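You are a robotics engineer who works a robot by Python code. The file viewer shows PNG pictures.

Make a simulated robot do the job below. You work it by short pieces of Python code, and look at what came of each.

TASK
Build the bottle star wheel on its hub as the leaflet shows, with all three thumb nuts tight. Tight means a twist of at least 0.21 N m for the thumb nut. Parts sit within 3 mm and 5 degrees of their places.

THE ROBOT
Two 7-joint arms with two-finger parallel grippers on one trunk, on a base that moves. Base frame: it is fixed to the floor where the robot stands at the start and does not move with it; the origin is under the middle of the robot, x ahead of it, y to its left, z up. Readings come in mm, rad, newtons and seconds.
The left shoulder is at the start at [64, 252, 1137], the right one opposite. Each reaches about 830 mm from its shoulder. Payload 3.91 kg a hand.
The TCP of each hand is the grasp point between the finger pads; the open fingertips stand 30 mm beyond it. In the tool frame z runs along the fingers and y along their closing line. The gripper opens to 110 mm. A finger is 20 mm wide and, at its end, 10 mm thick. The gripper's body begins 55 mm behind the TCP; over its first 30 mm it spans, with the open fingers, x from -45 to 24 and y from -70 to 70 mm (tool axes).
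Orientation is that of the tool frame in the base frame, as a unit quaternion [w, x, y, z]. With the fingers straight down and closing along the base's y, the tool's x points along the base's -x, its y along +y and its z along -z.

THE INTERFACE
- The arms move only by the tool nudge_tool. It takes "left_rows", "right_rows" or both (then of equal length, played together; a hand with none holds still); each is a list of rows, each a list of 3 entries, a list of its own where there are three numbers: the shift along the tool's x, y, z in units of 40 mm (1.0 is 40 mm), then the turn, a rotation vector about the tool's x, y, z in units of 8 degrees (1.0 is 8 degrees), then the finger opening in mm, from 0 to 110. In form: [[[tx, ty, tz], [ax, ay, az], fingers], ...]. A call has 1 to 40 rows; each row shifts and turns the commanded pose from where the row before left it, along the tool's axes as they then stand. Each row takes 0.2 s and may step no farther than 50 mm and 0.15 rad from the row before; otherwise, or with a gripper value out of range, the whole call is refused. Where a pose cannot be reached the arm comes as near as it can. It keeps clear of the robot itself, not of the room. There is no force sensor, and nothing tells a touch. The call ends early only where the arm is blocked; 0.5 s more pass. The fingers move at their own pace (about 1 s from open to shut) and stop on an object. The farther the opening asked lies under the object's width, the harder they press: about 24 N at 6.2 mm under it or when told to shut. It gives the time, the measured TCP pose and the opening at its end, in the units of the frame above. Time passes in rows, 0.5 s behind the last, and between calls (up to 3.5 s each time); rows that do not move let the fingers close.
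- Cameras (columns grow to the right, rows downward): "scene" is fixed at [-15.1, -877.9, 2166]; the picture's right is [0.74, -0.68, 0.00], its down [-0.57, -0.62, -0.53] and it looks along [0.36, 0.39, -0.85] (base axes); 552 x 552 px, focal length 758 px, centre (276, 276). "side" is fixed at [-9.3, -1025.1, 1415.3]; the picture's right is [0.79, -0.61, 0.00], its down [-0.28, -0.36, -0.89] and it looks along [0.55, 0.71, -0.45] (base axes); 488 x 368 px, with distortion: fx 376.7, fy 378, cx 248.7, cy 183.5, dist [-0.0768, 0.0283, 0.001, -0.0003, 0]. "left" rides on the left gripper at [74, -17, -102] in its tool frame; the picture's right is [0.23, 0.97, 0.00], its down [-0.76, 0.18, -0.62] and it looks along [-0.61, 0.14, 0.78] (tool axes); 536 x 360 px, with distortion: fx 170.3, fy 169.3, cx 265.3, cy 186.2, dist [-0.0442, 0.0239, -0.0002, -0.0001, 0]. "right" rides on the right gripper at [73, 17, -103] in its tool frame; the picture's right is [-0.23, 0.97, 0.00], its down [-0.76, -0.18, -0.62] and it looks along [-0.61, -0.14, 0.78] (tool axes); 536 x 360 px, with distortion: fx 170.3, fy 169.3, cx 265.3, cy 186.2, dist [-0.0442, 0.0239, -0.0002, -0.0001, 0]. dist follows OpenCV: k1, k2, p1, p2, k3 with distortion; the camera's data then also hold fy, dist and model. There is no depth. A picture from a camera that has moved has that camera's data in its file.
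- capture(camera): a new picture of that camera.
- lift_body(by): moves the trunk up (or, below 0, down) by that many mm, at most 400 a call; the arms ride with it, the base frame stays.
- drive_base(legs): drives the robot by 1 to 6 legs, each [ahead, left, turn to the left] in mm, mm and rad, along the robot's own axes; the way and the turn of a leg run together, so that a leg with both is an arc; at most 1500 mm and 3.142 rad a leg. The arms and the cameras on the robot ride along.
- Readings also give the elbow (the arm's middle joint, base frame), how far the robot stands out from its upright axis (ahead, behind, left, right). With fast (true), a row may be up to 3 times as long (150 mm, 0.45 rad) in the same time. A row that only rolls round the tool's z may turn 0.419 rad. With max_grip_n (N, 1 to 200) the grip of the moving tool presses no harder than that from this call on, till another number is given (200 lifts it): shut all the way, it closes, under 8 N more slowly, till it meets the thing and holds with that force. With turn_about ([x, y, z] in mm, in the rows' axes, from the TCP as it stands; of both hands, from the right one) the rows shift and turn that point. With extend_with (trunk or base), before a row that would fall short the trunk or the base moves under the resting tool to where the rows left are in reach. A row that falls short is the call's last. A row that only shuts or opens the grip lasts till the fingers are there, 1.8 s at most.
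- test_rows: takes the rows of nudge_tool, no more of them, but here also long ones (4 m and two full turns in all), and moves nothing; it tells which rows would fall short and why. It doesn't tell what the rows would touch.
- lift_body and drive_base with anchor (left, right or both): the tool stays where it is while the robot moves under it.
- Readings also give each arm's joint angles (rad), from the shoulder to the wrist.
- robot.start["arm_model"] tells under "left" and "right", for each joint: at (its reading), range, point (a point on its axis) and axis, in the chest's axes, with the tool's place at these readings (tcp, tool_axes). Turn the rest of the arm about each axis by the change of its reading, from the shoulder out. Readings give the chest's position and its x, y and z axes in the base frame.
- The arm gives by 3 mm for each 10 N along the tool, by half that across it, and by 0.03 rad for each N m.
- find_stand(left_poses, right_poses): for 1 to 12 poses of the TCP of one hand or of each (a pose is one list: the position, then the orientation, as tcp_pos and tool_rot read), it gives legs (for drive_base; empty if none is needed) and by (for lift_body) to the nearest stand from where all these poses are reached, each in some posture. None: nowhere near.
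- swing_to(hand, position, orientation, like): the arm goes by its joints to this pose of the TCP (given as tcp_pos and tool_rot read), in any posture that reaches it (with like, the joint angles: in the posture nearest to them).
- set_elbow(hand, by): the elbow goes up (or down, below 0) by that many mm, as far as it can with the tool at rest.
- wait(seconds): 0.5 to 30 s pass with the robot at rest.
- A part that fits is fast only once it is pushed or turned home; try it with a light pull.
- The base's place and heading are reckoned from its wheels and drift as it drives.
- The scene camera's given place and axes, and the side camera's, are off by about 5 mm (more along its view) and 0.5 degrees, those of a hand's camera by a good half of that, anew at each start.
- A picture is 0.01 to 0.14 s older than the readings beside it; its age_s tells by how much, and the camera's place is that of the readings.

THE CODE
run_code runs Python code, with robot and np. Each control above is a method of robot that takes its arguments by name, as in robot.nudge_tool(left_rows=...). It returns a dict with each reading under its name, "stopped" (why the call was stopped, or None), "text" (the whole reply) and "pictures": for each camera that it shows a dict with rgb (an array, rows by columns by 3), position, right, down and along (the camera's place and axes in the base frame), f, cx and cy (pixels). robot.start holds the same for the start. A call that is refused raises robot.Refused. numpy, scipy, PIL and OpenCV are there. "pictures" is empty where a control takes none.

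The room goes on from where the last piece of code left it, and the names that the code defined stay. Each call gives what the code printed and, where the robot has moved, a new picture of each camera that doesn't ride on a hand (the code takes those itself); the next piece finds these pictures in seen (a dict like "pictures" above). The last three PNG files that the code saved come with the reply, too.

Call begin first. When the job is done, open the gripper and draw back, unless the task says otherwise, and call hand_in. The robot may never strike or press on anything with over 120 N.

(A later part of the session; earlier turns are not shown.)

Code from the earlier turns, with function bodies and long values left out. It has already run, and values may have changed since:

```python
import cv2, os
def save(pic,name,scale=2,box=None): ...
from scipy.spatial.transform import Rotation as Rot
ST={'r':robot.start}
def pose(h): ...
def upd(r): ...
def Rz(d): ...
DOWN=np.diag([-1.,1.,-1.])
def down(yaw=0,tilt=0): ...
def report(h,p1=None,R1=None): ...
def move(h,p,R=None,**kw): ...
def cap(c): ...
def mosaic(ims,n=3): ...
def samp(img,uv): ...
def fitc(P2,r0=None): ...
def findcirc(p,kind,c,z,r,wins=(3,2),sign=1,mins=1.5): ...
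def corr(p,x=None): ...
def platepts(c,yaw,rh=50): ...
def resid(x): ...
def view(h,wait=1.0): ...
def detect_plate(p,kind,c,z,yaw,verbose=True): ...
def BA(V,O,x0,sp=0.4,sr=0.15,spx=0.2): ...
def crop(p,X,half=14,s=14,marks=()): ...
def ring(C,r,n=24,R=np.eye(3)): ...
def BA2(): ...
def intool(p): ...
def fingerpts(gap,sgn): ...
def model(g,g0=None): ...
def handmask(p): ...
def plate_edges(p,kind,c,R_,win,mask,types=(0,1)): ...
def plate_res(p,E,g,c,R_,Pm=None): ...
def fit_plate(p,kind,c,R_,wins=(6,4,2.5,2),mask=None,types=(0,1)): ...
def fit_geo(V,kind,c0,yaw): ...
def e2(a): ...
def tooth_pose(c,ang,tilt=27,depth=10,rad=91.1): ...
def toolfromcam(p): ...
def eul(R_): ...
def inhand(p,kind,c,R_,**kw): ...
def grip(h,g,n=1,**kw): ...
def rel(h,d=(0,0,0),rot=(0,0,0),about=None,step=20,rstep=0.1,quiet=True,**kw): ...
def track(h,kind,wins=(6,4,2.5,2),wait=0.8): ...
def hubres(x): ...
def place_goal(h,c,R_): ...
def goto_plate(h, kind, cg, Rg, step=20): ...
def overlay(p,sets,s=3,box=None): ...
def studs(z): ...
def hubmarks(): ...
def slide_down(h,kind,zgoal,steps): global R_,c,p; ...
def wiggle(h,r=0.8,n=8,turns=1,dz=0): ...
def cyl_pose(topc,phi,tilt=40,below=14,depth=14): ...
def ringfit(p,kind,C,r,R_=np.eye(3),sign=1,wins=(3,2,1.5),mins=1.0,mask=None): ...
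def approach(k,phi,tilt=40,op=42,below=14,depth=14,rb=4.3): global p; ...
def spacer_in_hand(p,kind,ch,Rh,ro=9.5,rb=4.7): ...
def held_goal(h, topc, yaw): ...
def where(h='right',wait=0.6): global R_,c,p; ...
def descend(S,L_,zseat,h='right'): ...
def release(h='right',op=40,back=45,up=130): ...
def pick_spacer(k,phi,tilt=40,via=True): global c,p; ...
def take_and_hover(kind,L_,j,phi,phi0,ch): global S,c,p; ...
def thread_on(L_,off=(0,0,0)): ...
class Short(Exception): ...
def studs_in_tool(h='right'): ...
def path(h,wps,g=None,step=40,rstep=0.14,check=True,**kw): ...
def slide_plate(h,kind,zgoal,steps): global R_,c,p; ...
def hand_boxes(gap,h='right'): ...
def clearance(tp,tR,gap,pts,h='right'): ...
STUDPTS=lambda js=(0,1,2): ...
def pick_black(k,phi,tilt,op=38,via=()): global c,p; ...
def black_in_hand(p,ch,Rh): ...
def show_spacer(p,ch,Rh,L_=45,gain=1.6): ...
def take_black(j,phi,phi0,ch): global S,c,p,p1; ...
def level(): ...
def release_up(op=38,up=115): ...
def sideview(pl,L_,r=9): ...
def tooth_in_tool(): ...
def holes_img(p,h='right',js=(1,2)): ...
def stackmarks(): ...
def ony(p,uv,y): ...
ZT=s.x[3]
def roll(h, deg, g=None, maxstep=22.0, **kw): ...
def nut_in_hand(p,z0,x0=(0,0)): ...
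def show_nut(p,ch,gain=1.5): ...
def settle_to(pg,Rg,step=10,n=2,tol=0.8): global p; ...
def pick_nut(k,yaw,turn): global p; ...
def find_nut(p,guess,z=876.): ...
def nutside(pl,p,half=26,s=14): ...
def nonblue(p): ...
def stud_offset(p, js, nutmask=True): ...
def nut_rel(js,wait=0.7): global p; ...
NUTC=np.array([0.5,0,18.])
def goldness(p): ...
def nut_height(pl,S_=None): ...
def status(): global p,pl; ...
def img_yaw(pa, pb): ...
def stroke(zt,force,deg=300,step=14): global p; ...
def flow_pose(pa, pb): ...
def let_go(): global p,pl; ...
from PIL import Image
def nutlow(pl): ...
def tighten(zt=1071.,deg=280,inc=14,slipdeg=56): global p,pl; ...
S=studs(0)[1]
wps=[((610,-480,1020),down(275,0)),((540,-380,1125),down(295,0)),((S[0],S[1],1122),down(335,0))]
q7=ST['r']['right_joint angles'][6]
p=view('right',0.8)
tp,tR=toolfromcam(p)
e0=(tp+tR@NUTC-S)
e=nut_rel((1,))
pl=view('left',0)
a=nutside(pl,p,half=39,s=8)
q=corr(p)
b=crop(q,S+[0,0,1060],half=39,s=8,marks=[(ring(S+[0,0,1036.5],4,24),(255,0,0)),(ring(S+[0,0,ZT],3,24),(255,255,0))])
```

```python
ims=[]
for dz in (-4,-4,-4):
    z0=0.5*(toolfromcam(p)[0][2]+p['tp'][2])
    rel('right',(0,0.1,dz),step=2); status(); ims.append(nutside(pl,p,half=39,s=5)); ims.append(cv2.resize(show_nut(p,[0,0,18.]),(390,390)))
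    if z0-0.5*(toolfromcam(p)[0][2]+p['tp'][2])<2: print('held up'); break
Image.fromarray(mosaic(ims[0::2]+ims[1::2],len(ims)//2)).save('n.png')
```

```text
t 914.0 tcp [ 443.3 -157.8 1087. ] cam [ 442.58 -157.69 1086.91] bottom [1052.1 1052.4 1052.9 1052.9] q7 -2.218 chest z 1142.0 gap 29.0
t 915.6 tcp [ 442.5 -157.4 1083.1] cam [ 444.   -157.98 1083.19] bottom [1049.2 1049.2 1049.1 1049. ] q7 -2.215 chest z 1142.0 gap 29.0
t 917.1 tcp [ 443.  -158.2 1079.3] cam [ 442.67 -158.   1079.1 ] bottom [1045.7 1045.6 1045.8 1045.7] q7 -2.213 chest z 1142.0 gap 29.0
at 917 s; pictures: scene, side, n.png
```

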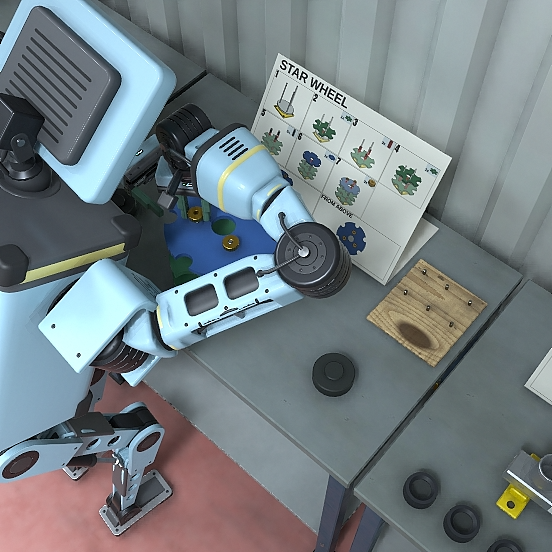

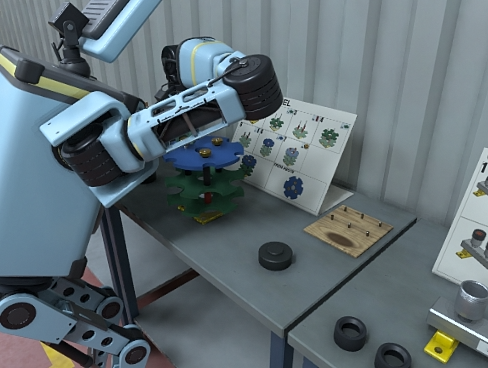

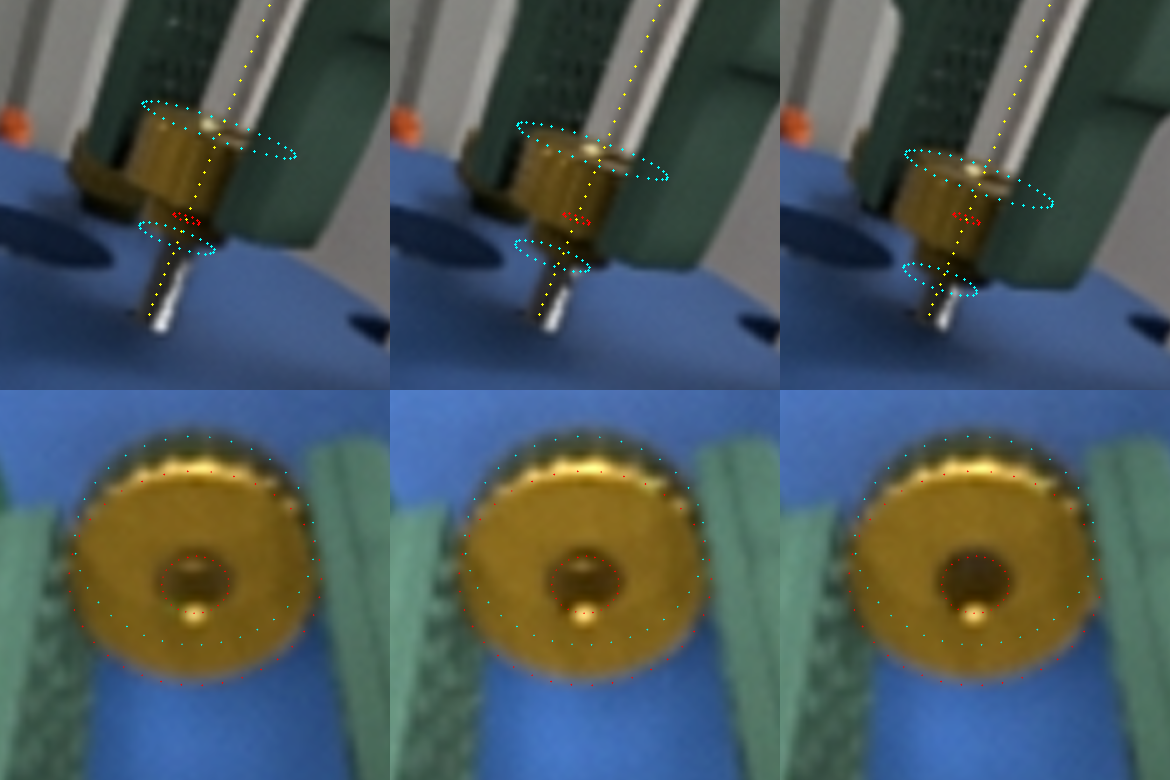

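```python
ims=[]
for dz in (-3,-2,-2):
    rel('right',(-0.1,-0.1,dz),step=2); status(); ims.append(nutside(pl,p,half=39,s=5)); ims.append(cv2.resize(show_nut(p,[0,0,18.]),(390,390)))
Image.fromarray(mosaic(ims[0::2]+ims[1::2],3)).save('n.png'); report('right')
print(robot.test_rows(right_rows=[[[0,0,0],[0,0,280/21/8],0.]]*21)['text'])
```

```text
t 918.4 tcp [ 442.3 -158.1 1077.5] cam [ 441.42 -158.33 1076.65] bottom [1042.8 1042.9 1042.8 1055.4] q7 -2.211 chest z 1142.0 gap 29.0
t 919.6 tcp [ 442.1 -157.3 1075.2] cam [ 442.95 -157.71 1077.17] bottom [1041.4 1042.6 1042.5 1053.3] q7 -2.21 chest z 1142.0 gap 29.0
t 920.9 tcp [ 442.1 -157.4 1075.1] cam [ 442.97 -157.78 1077.19] bottom [1042.7 1040.9 1041.1 1053.1] q7 -2.21 chest z 1142.0 gap 29.0
right tcp [ 442.1 -157.4 1075.1] gap 29.0 q [-0.67  2.54  1.59  2.22 -1.14  1.57 -2.21]
every row is in reach
at 921 s; pictures: scene, side, n.png
```

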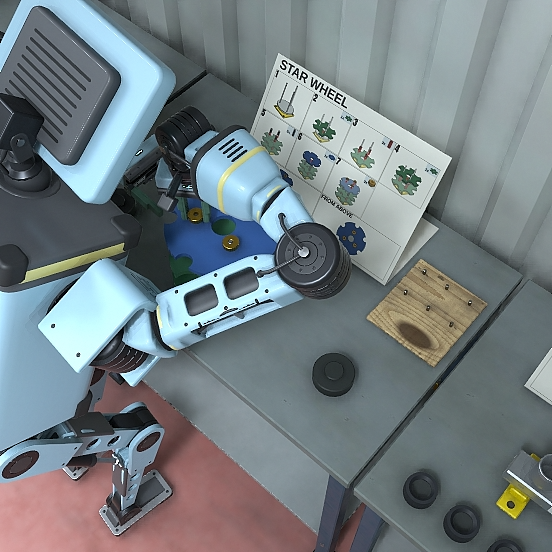

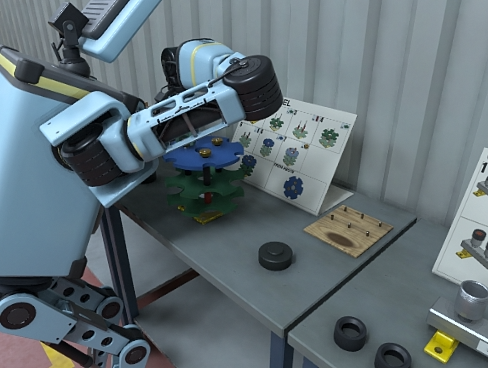

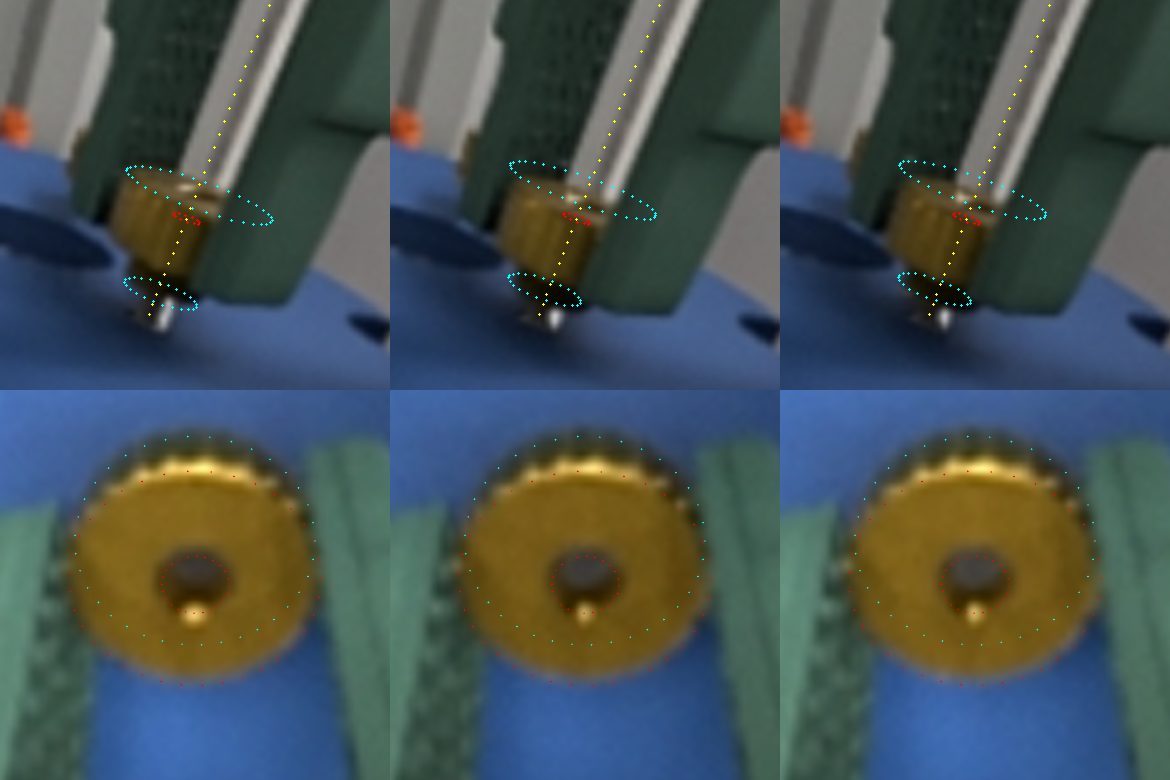

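```python
roll('right',140,maxstep=10); status(); report('right')
roll('right',140,maxstep=10); status(); report('right'); a=show_nut(p,[0,0,18.])
let_go(); report('right')
def nutlow(pl): 
    return crop(corr(pl),S+[0,0,1046],half=36,s=6,marks=[(np.array([S+[0,0,z] for z in range(1036,1070,2)]),(255,255,0)),(ring(S+[0,0,1036.5],8,24),(0,255,255)),(ring(S+[0,0,1053],15,36),(255,0,0))])
ims=[nutlow(pl)]
Image.fromarray(mosaic([a,show_nut(p,[0,0,18.]),cv2.resize(ims[0],(616,616))],3)).save('n.png')
```

```text
t 924.7 tcp [ 441.3 -159.1 1075.3] cam [ 441.88 -159.46 1074.09] bottom [1042.2 1040.7 1040.1 1040.1] q7 0.127 chest z 1141.1 gap 29.0
right tcp [ 441.3 -159.1 1075.3] gap 29.0 q [-0.43  2.56  1.34  2.22 -1.03  1.38  0.13]
t 928.5 tcp [ 441.4 -157.9 1075.1] cam [ 441.56 -158.89 1074.1 ] bottom [1031.1 1039.3 1038.9 1038.8] q7 2.573 chest z 1143.5 gap 29.0
right tcp [ 441.4 -157.9 1075.1] gap 29.0 q [-0.44  2.56  1.34  2.22 -1.04  1.37  2.57]
gap 44.2
  released: spring-back (clockwise) -0.05 deg (174 pts), q7 2.573->2.576; tcp [ 442.28 -160.7  1072.58] nut top [1050.6 1050.5 1050. ] bottom [1043.6 1040.4 1039.2 1038.8]
right tcp [ 443.  -158.7 1072.2] gap 44.2 q [-0.44  2.56  1.33  2.23 -1.05  1.37  2.58]
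at 931 s; pictures: scene, side, n.png
```

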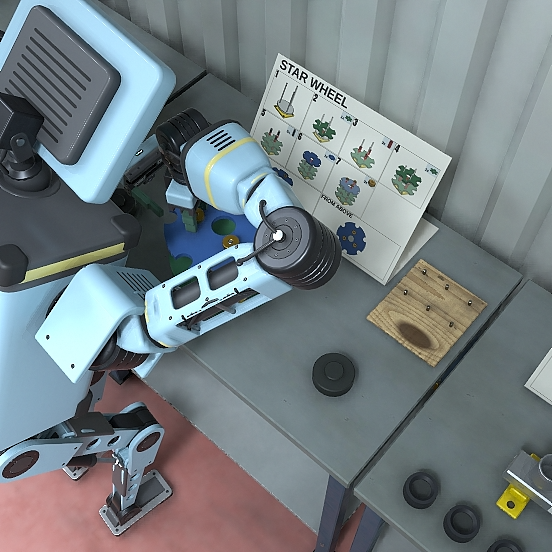

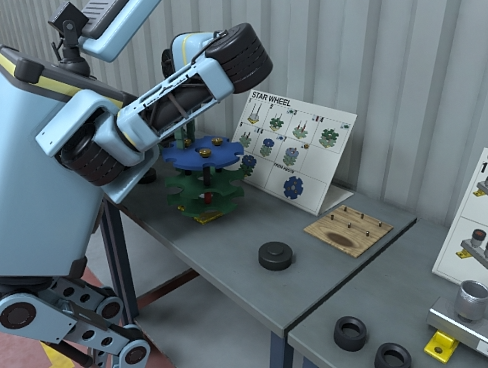

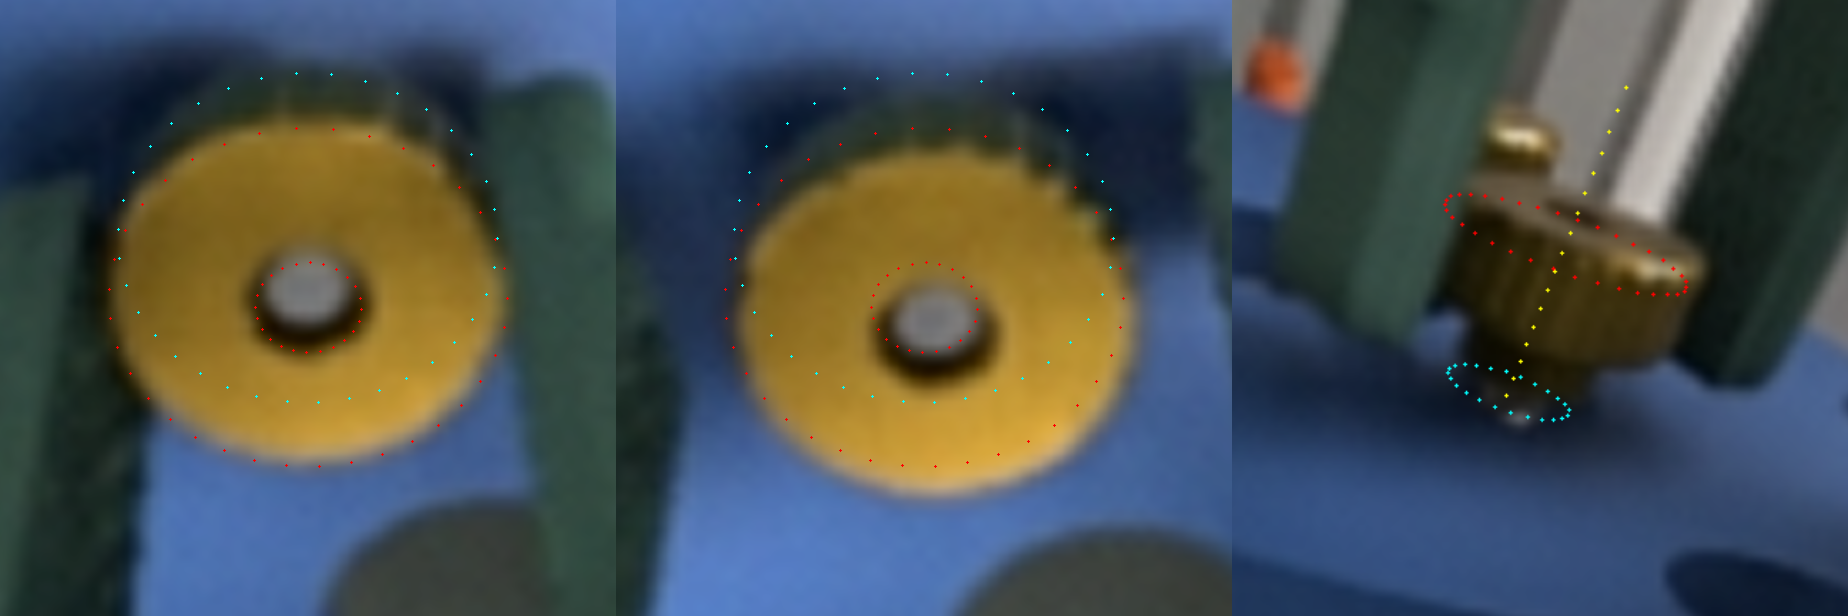

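```python
for zt in (1073.5,1072.5,1071.8):
    stroke(zt,12,deg=280); ims.append(nutlow(pl))
Image.fromarray(mosaic(ims,2)).save('n.png'); report('right')
```

```text
gap 35.5
gap 28.6
gap 44.6
  released: spring-back (clockwise) 0.05 deg (156 pts), q7 2.578->2.58; tcp [ 442.09 -158.8  1072.38] nut top [1049.8 1049.4 1049.1] bottom [1042.7 1038.9 1038.  1037.9]
gap 34.3
gap 27.7
gap 44.4
  released: spring-back (clockwise) 0.01 deg (175 pts), q7 2.576->2.573; tcp [ 442.09 -159.22 1072.95] nut top [1048.6 1048.2 1047.2] bottom [1041.4 1037.6 1037.5 1037.4]
gap 32.7
gap 28.9
gap 44.4
  released: spring-back (clockwise) 0.03 deg (153 pts), q7 2.578->2.574; tcp [ 441.59 -158.97 1072.57] nut top [1047.9 1047.1 1052.4] bottom [1038.6 1037.6 1036.8 1036.8]
right tcp [ 441.6 -158.9 1071.7] gap 44.4 q [-0.43  2.56  1.33  2.23 -1.04  1.37  2.57]
at 969 s; pictures: scene, side, n.png
```

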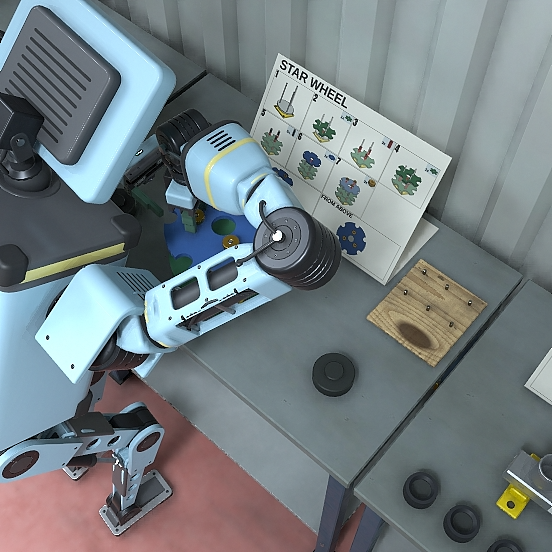

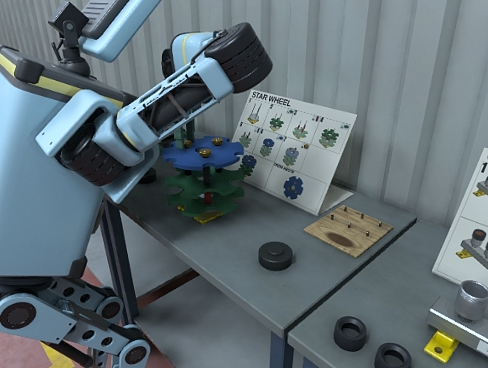

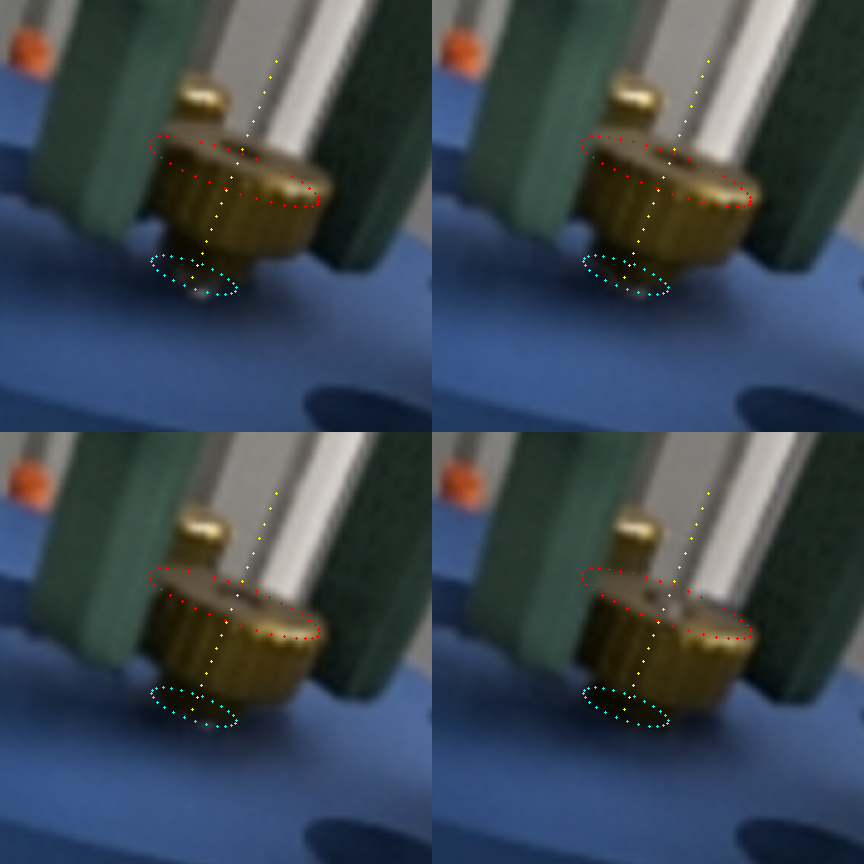

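```python
sb=tighten(); ims.append(nutlow(pl))
if sb<0.3:
    sb=tighten(); ims.append(nutlow(pl))
Image.fromarray(mosaic(ims[-3:],3)).save('n.png'); report('right')
```

```text
gap 33.4
gap 28.1
gaps [28.1, 28.0, 27.1, 27.1, 27.1, 27.1, 27.1, 27.1, 27.1, 27.1, 27.1, 27.1, 27.1, 27.1, 27.1, 27.1, 27.1, 27.1, 27.1, 27.1, 27.1] first 1
tcp [441.6, -157.9, 1071.0]
gap 44.2
  released: spring-back (clockwise) 0.07 deg (154 pts), q7 2.609->2.611; tcp [ 441.58 -159.16 1072.07] nut top [1046.4 1046.2 1051.4] bottom [1037.7 1036.1 1035.7 1035.8]
gap 33.2
gap 28.5
gaps [28.5, 28.3, 28.2, 27.3, 27.3, 27.3, 27.3, 27.3, 27.3, 27.3, 27.3, 27.3, 27.3, 27.3, 27.3, 27.3, 28.5] first 2
tcp [441.5, -158.6, 1070.7]
gap 43.8
  released: spring-back (clockwise) 0.50 deg (106 pts), q7 1.625->1.632; tcp [ 440.28 -158.85 1070.2 ] nut top [nan nan nan] bottom [1031.2 1031.  1031.  1031.4]
right tcp [ 441.5 -158.6 1070.8] gap 43.8 q [-0.44  2.56  1.34  2.23 -1.04  1.38  1.63]
at 1016 s; pictures: scene, side, n.png
```

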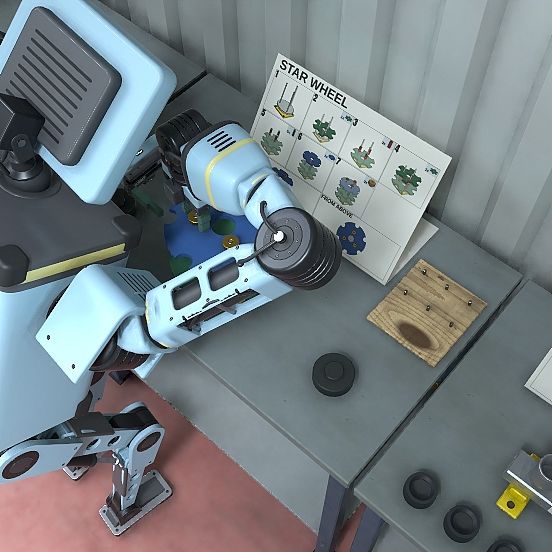

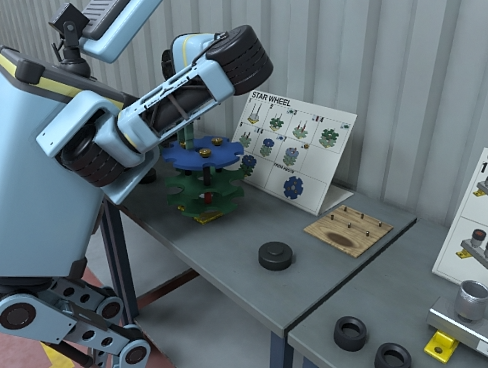

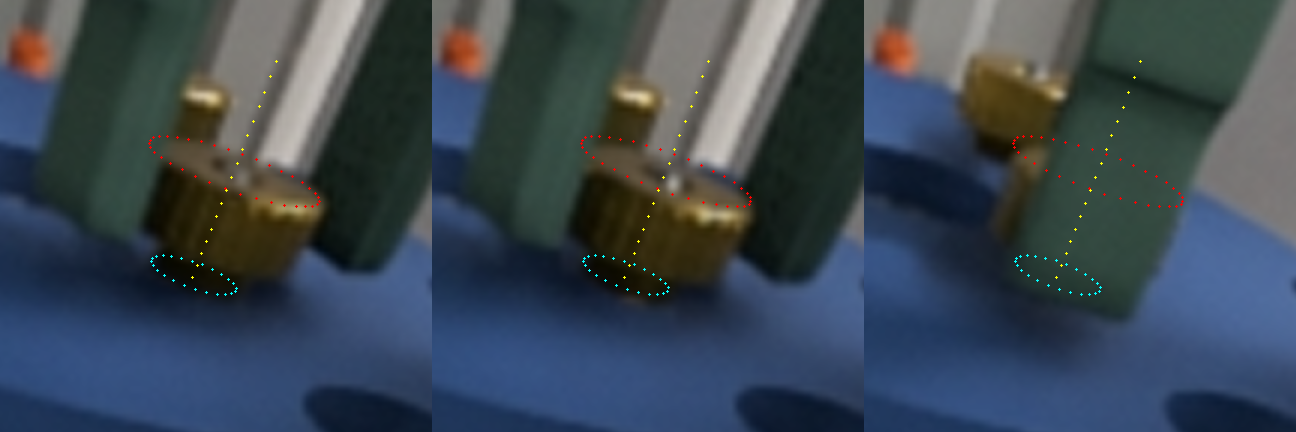

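```python
def final_turn(zt=1071.,q_start=-0.8,inc=7,n=20):
    global p,pl
    q7=ST['r']['right_joint angles'][6]
    if abs(q7-q_start)>0.1: roll('right',np.degrees(q_start-q7),g=44,maxstep=23)
    p=view('right',0.6); tp,tR=toolfromcam(p); tp=0.6*tp+0.4*p['tp']
    d=np.r_[0.6*(S-tp)[:2],zt-tp[2]]; rel('right',d,step=3)
    grip('right',33,max_grip_n=200); grip('right',0,max_grip_n=200); upd(robot.wait(seconds=0.6)); g0=ST['r']['right_finger_gap']; assert 26<g0<31.5
    gaps=[g0]
    for i in range(n):
        r=roll('right',inc,maxstep=inc/2); gaps.append(r['right_finger_gap'])
        # stop on a rising flank after at least one whole slip period
        if i>=8 and np.ptp(gaps[-8:])>1.5 and min(gaps[-3:-1])<27.6 and gaps[-1]>gaps[-2]+0.35: break
        if r['right_tcp_pos'][2]<1068.0: print('low',r['right_tcp_pos']); break
    print('gaps',gaps); print('tcp',ST['r']['right_tcp_pos'])
    sb=let_go(); print('torque about',np.radians(sb)/0.03); return sb
final_turn()
rel('right',(0,0,50),step=14); pl=view('left',0.5); p=view('right',0); print(nut_height(pl))
Image.fromarray(mosaic([ims[-2],nutlow(pl)],2)).save('n.png'); save(p,'r.png')
```

```text
gap 32.4
gap 28.1
gaps [28.1, 28.8, 29.0, 29.0, 28.6, 27.5, 27.7, 28.5, 29.1, 29.3, 29.0, 28.0, 27.4, 28.3]
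tcp [441.9, -158.5, 1070.8]
gap 44.0
  released: spring-back (clockwise) 1.01 deg (122 pts), q7 0.815->0.831; tcp [ 441.85 -157.72 1070.48] nut top [1060.7 1045.5 1045. ] bottom [1036.9 1036.  1037.8 1037.5]
torque about 0.5895397984803654
(array([1036.6, 1036.1, 1035.4, 1037.3]), array([1060.7, 1045.8, 1045.1]))
at 1035 s; pictures: scene, side, n.png, r.png
```

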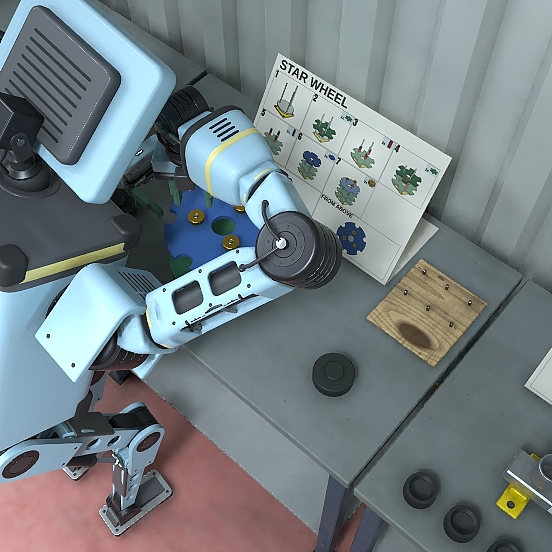

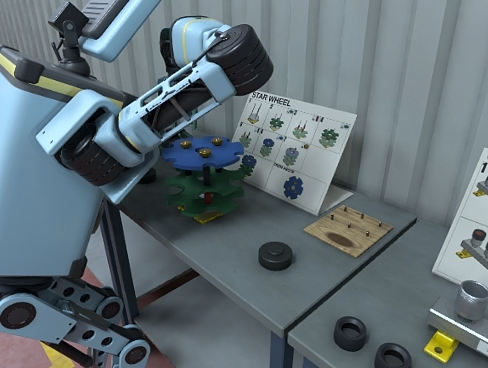

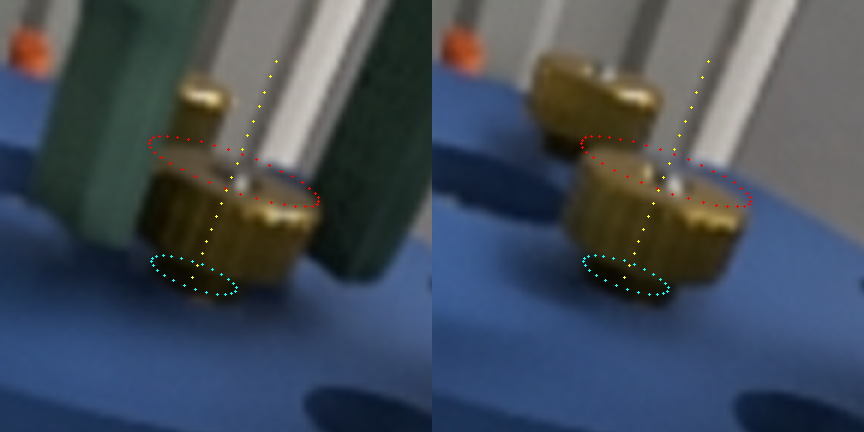

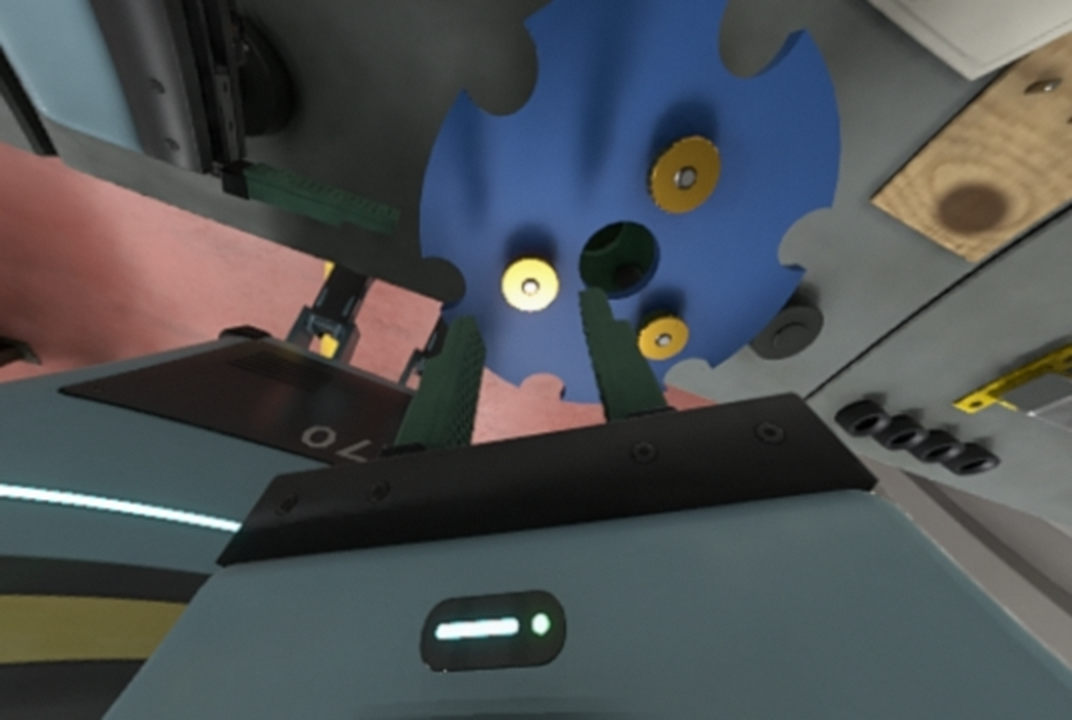

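```python
def goto_nut(j,yaw=295):
    global S,p
    S=studs(0)[j]
    move('right',(S[0],S[1],1118),down(yaw,0),g=44); p=view('right',0.6)
    settle_to(np.r_[S[:2],1092],down(yaw,0),n=1,step=8)
    tp,tR=toolfromcam(p); return show_nut(p,(S+[0,0,1052.5]-tp)@tR,gain=1.1)
a=goto_nut(0); report('right'); Image.fromarray(a).save('n.png')
```

```text
right tcp [ 521.2 -193.4 1117.6] gap 44.0 q [-0.66  2.49  1.59  1.94 -1.14  1.7  -0.68] err [ 0.1   0.73 -0.4 ] rot [0.16 0.04 0.32]
at [ 521.64 -194.03 1090.96] goal [ 521.1  -194.13 1092.  ]
right tcp [ 520.1 -194.1 1091.9] gap 44.0 q [-0.68  2.48  1.55  1.99 -1.18  1.65 -0.66]
at 1040 s; pictures: scene, side, n.png
```

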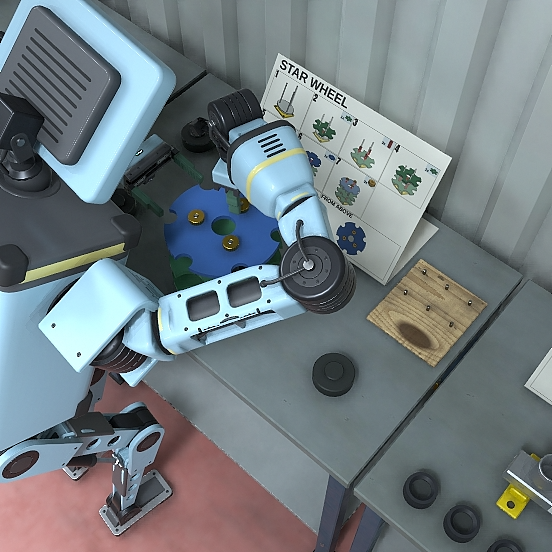

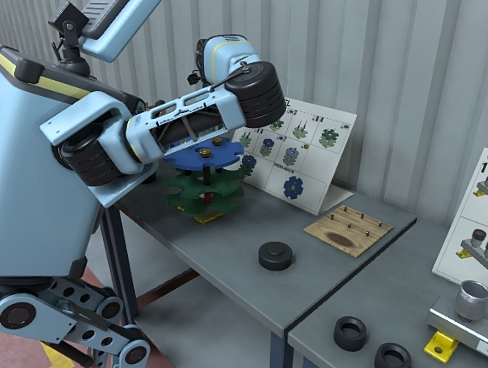

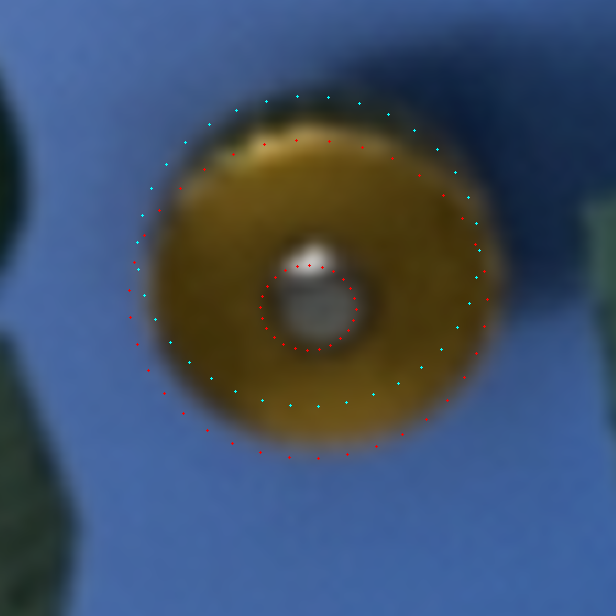

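```python
rel('right',(0.6,0.2,-17),step=6)
final_turn(q_start=ST['r']['right_joint angles'][6])
rel('right',(0,0,48),step=14)
a=goto_nut(2,yaw=290); report('right'); Image.fromarray(a).save('n.png')
```

```text
gap 33.0
gap 28.7
gaps [28.7, 28.5, 27.7, 27.4, 28.5, 29.0, 29.1, 28.5, 28.2, 27.3, 28.3]
tcp [520.3, -192.8, 1069.4]
gap 44.0
  released: spring-back (clockwise) 0.49 deg (177 pts), q7 0.518->0.525; tcp [ 521.16 -195.36 1069.29] nut top [nan nan nan] bottom [1031.4 1031.4 1031.4 1031.4]
torque about 0.28525492502912436
right tcp [ 450.  -246.9 1118.7] gap 44.0 q [-0.6   2.27  1.64  2.22 -1.05  1.73 -0.52] err [-1.12 -1.76  0.7 ] rot [-0.08 -0.51  0.27]
at [ 451.49 -244.29 1091.68] goal [ 451.12 -245.14 1092.  ]
right tcp [ 449.6 -245.7 1092.2] gap 44.0 q [-0.64  2.26  1.6   2.27 -1.1   1.67 -0.5 ]
at 1060 s; pictures: scene, side, n.png
```

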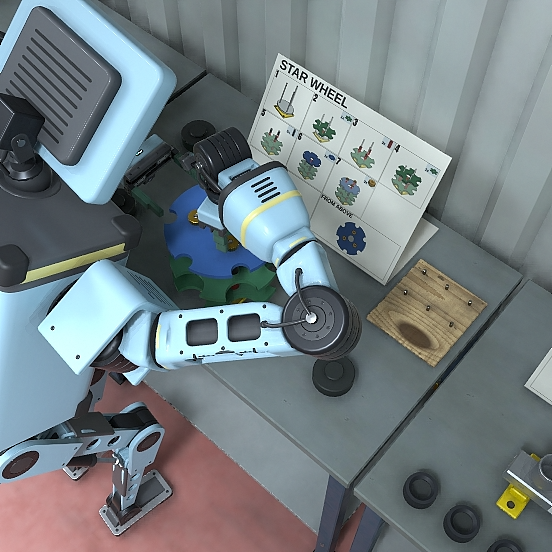

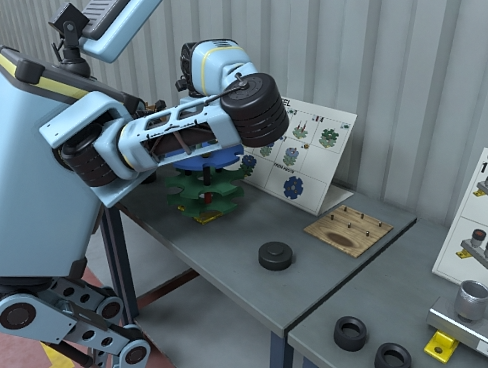

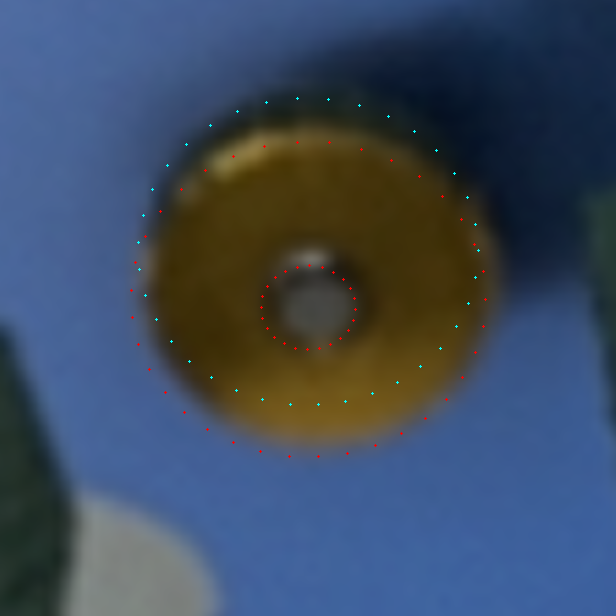

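```python
rel('right',(0.6,0.2,-17),step=6)
final_turn(q_start=ST['r']['right_joint angles'][6])
rel('right',(0,0,52),step=14)
p=view('right',0.6); pl=view('left',0); save(p,'r.png'); save(pl,'l.png',scale=4,box=(170,20,390,220))
```

```text
gap 33.4
gap 27.4
gaps [27.3, 27.4, 28.3, 29.2, 29.4, 28.7, 28.0, 27.2, 28.3, 29.1]
tcp [451.3, -244.7, 1072.5]
gap 43.8
  released: spring-back (clockwise) 0.49 deg (146 pts), q7 0.56->0.569; tcp [ 451.62 -244.31 1073.83] nut top [1047.7 1046.7 1046.1] bottom [1036.5 1036.3 1039.3 1039.5]
torque about 0.28317881357819913
at 1074 s; pictures: scene, side, r.png, l.png
```

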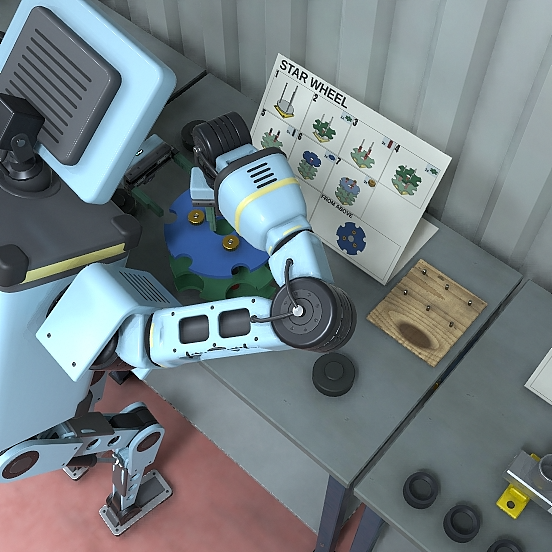

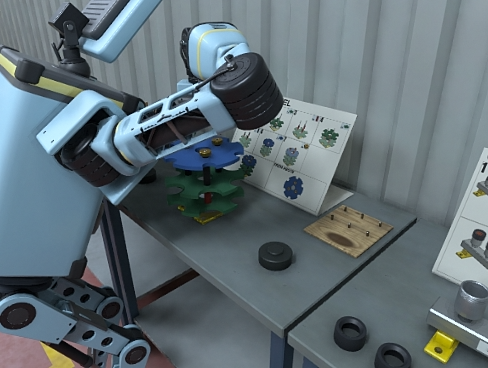

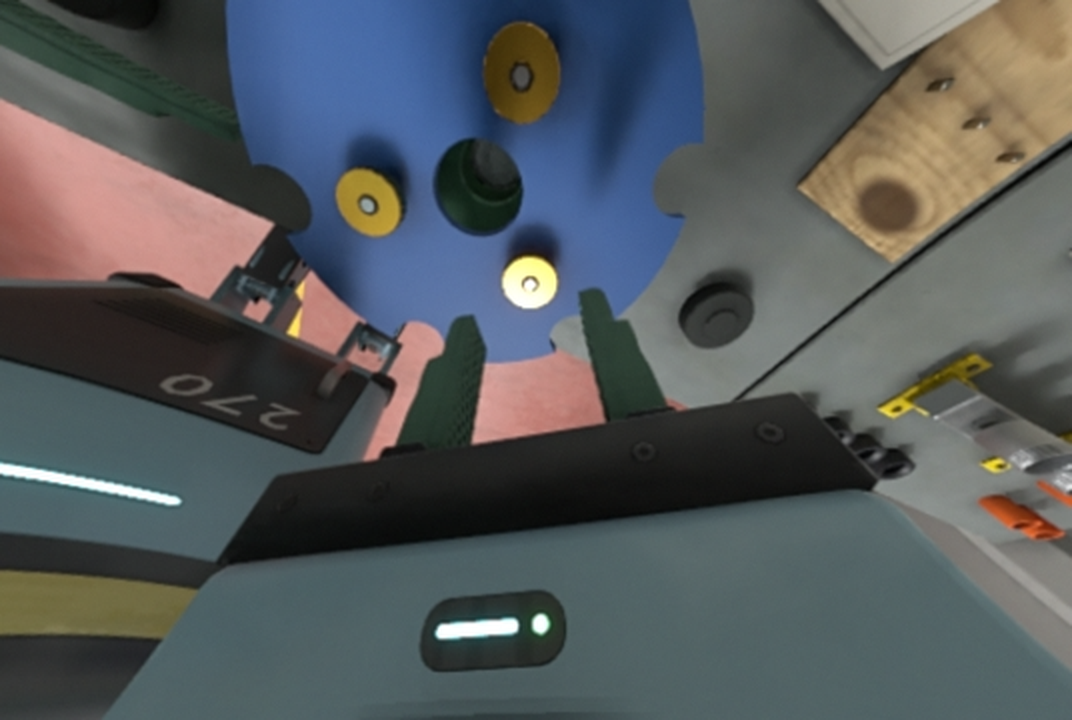

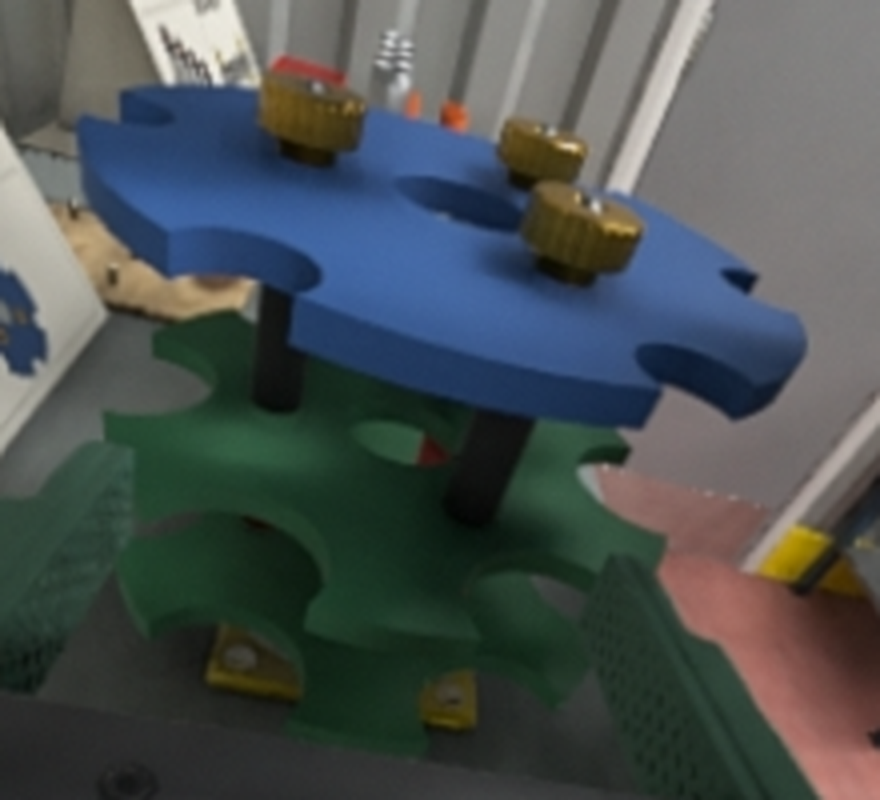

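```python
tp,tR=pose('right')
path('right',[((450,-260,1160),tR),((440,-430,1170),down(250,0))],g=100)
path('left',[((470,0,1015),down(96,78)),((470,70,1070),down(96,60)),((440,110,1120),down(96,30))],g=100)
p=view('right',1.5); pl=view('left',0); save(p,'r.png'); save(pl,'l.png')
sc=cap('scene'); sd=cap('side')
a=np.array(Image.fromarray(sc['rgb']).crop((150,160,310,330)).resize((640,680),Image.LANCZOS)); b=np.array(Image.fromarray(sd['rgb']).crop((150,120,262,239)).resize((640,680),Image.LANCZOS))
Image.fromarray(np.hstack([a,b])).save('n.png')
```

```text
right tcp [ 440.3 -430.1 1170.2] gap 99.6 q [-0.21  1.82  1.35  2.08 -1.04  2.01 -0.36] err [ 0.3 -0.1  0.2] rot [ 0.03  0.16 -0.2 ]
left tcp [ 440.1  110.1 1119.9] gap 99.6 q [ 2.24  1.09 -1.24  2.35 -1.06  1.33 -0.13] err [ 0.1  0.1 -0.1] rot [-0.22 -0.05  0.14]
at 1080 s; pictures: scene, side, r.png, l.png, n.png
```

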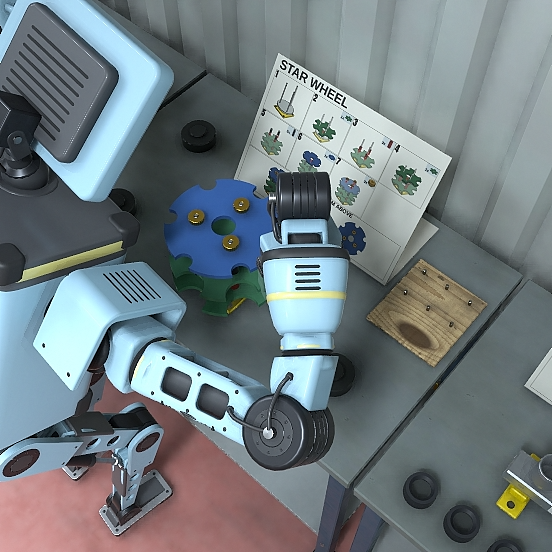

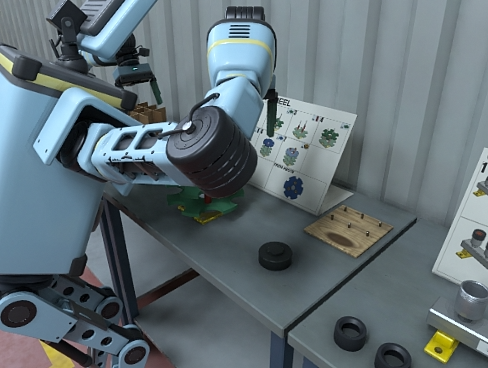

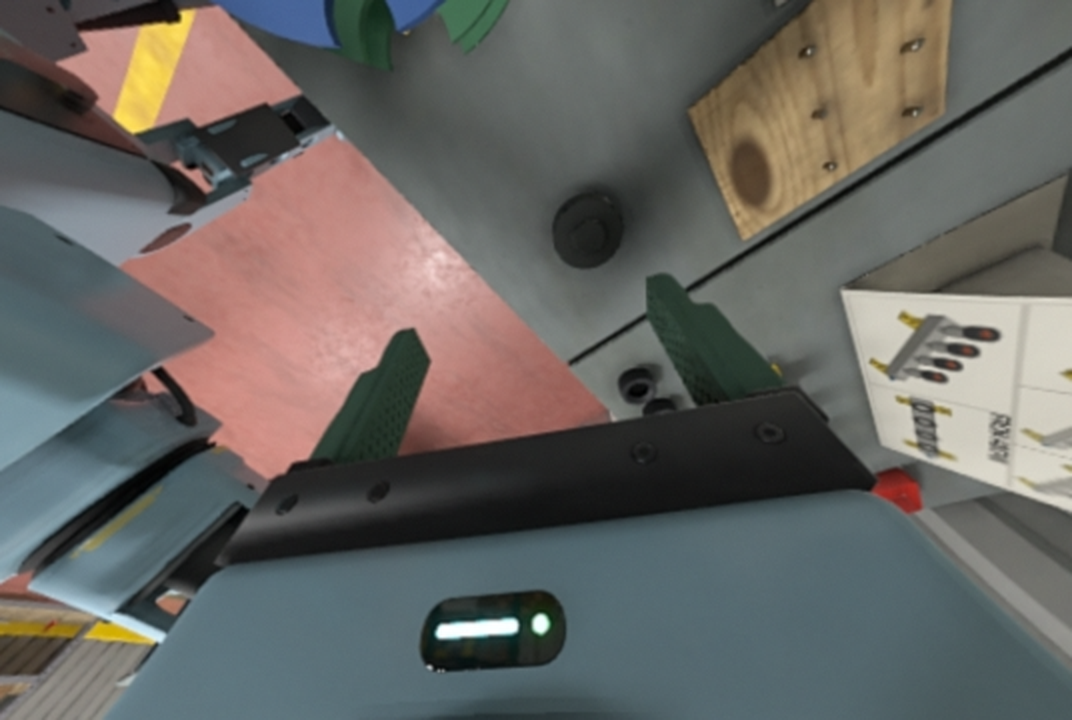

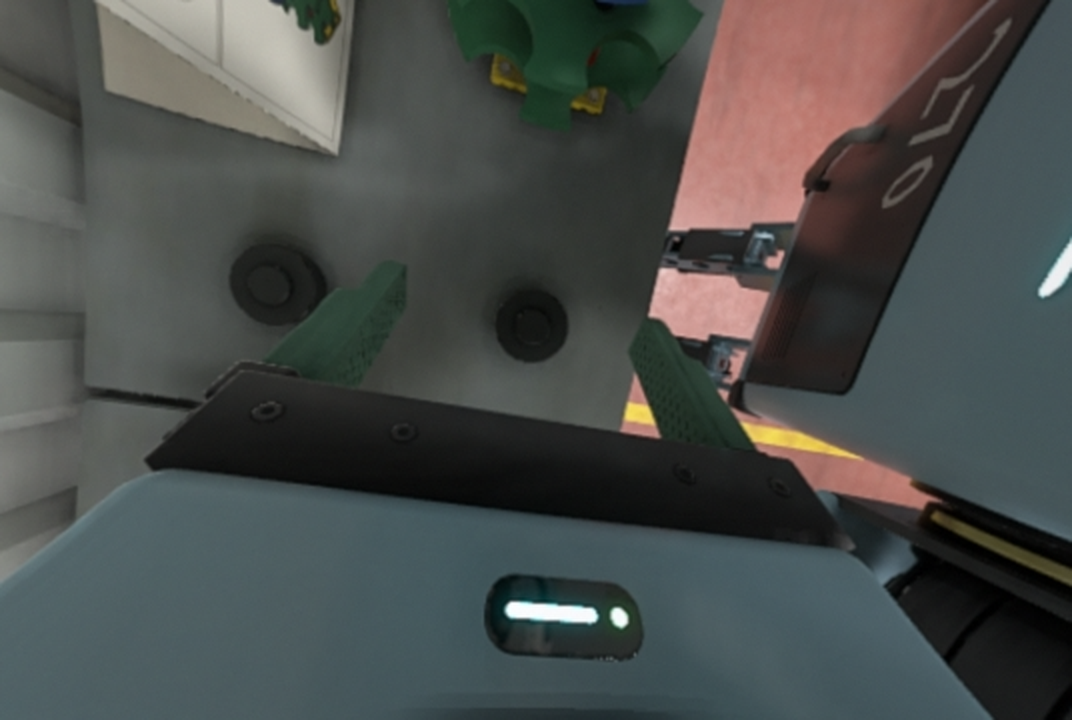

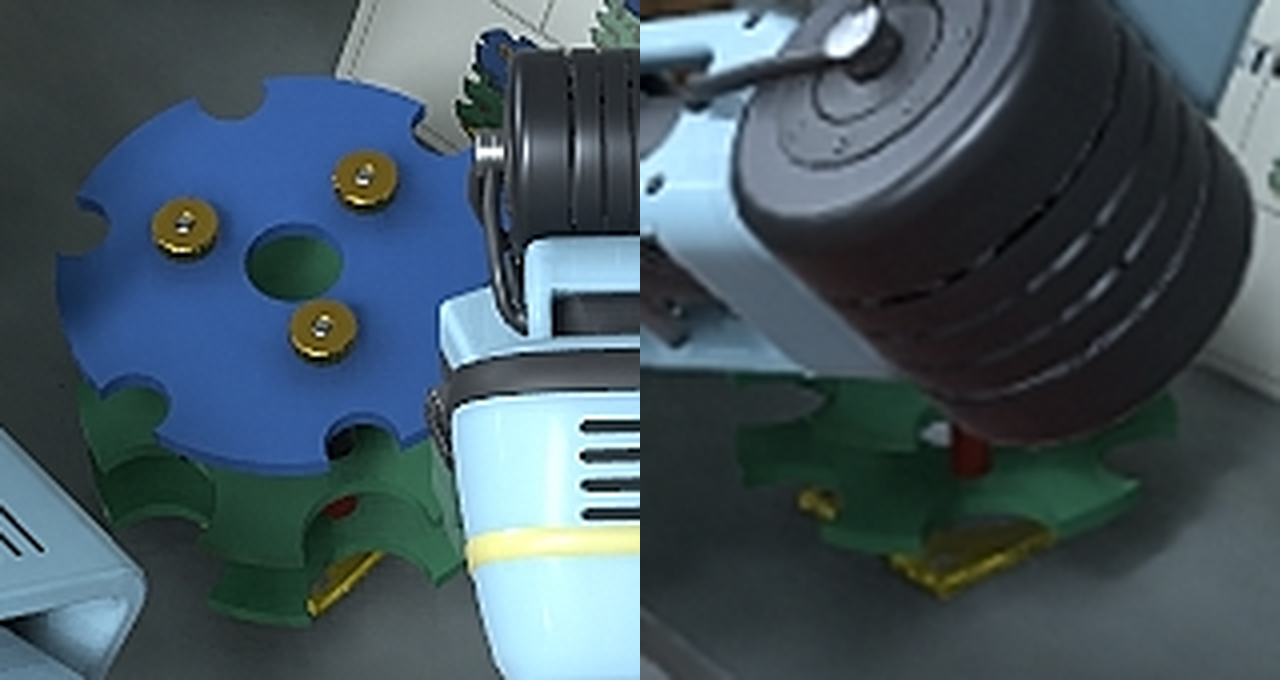

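```python
upd(robot.wait(seconds=4))
sc=cap('scene'); s0=robot.start['pictures']['scene']['rgb']
Image.fromarray(np.hstack([s0,sc['rgb']])).resize((1656,828),Image.LANCZOS).save('n.png')
```

```text
at 1084 s; pictures: scene, side, n.png
```

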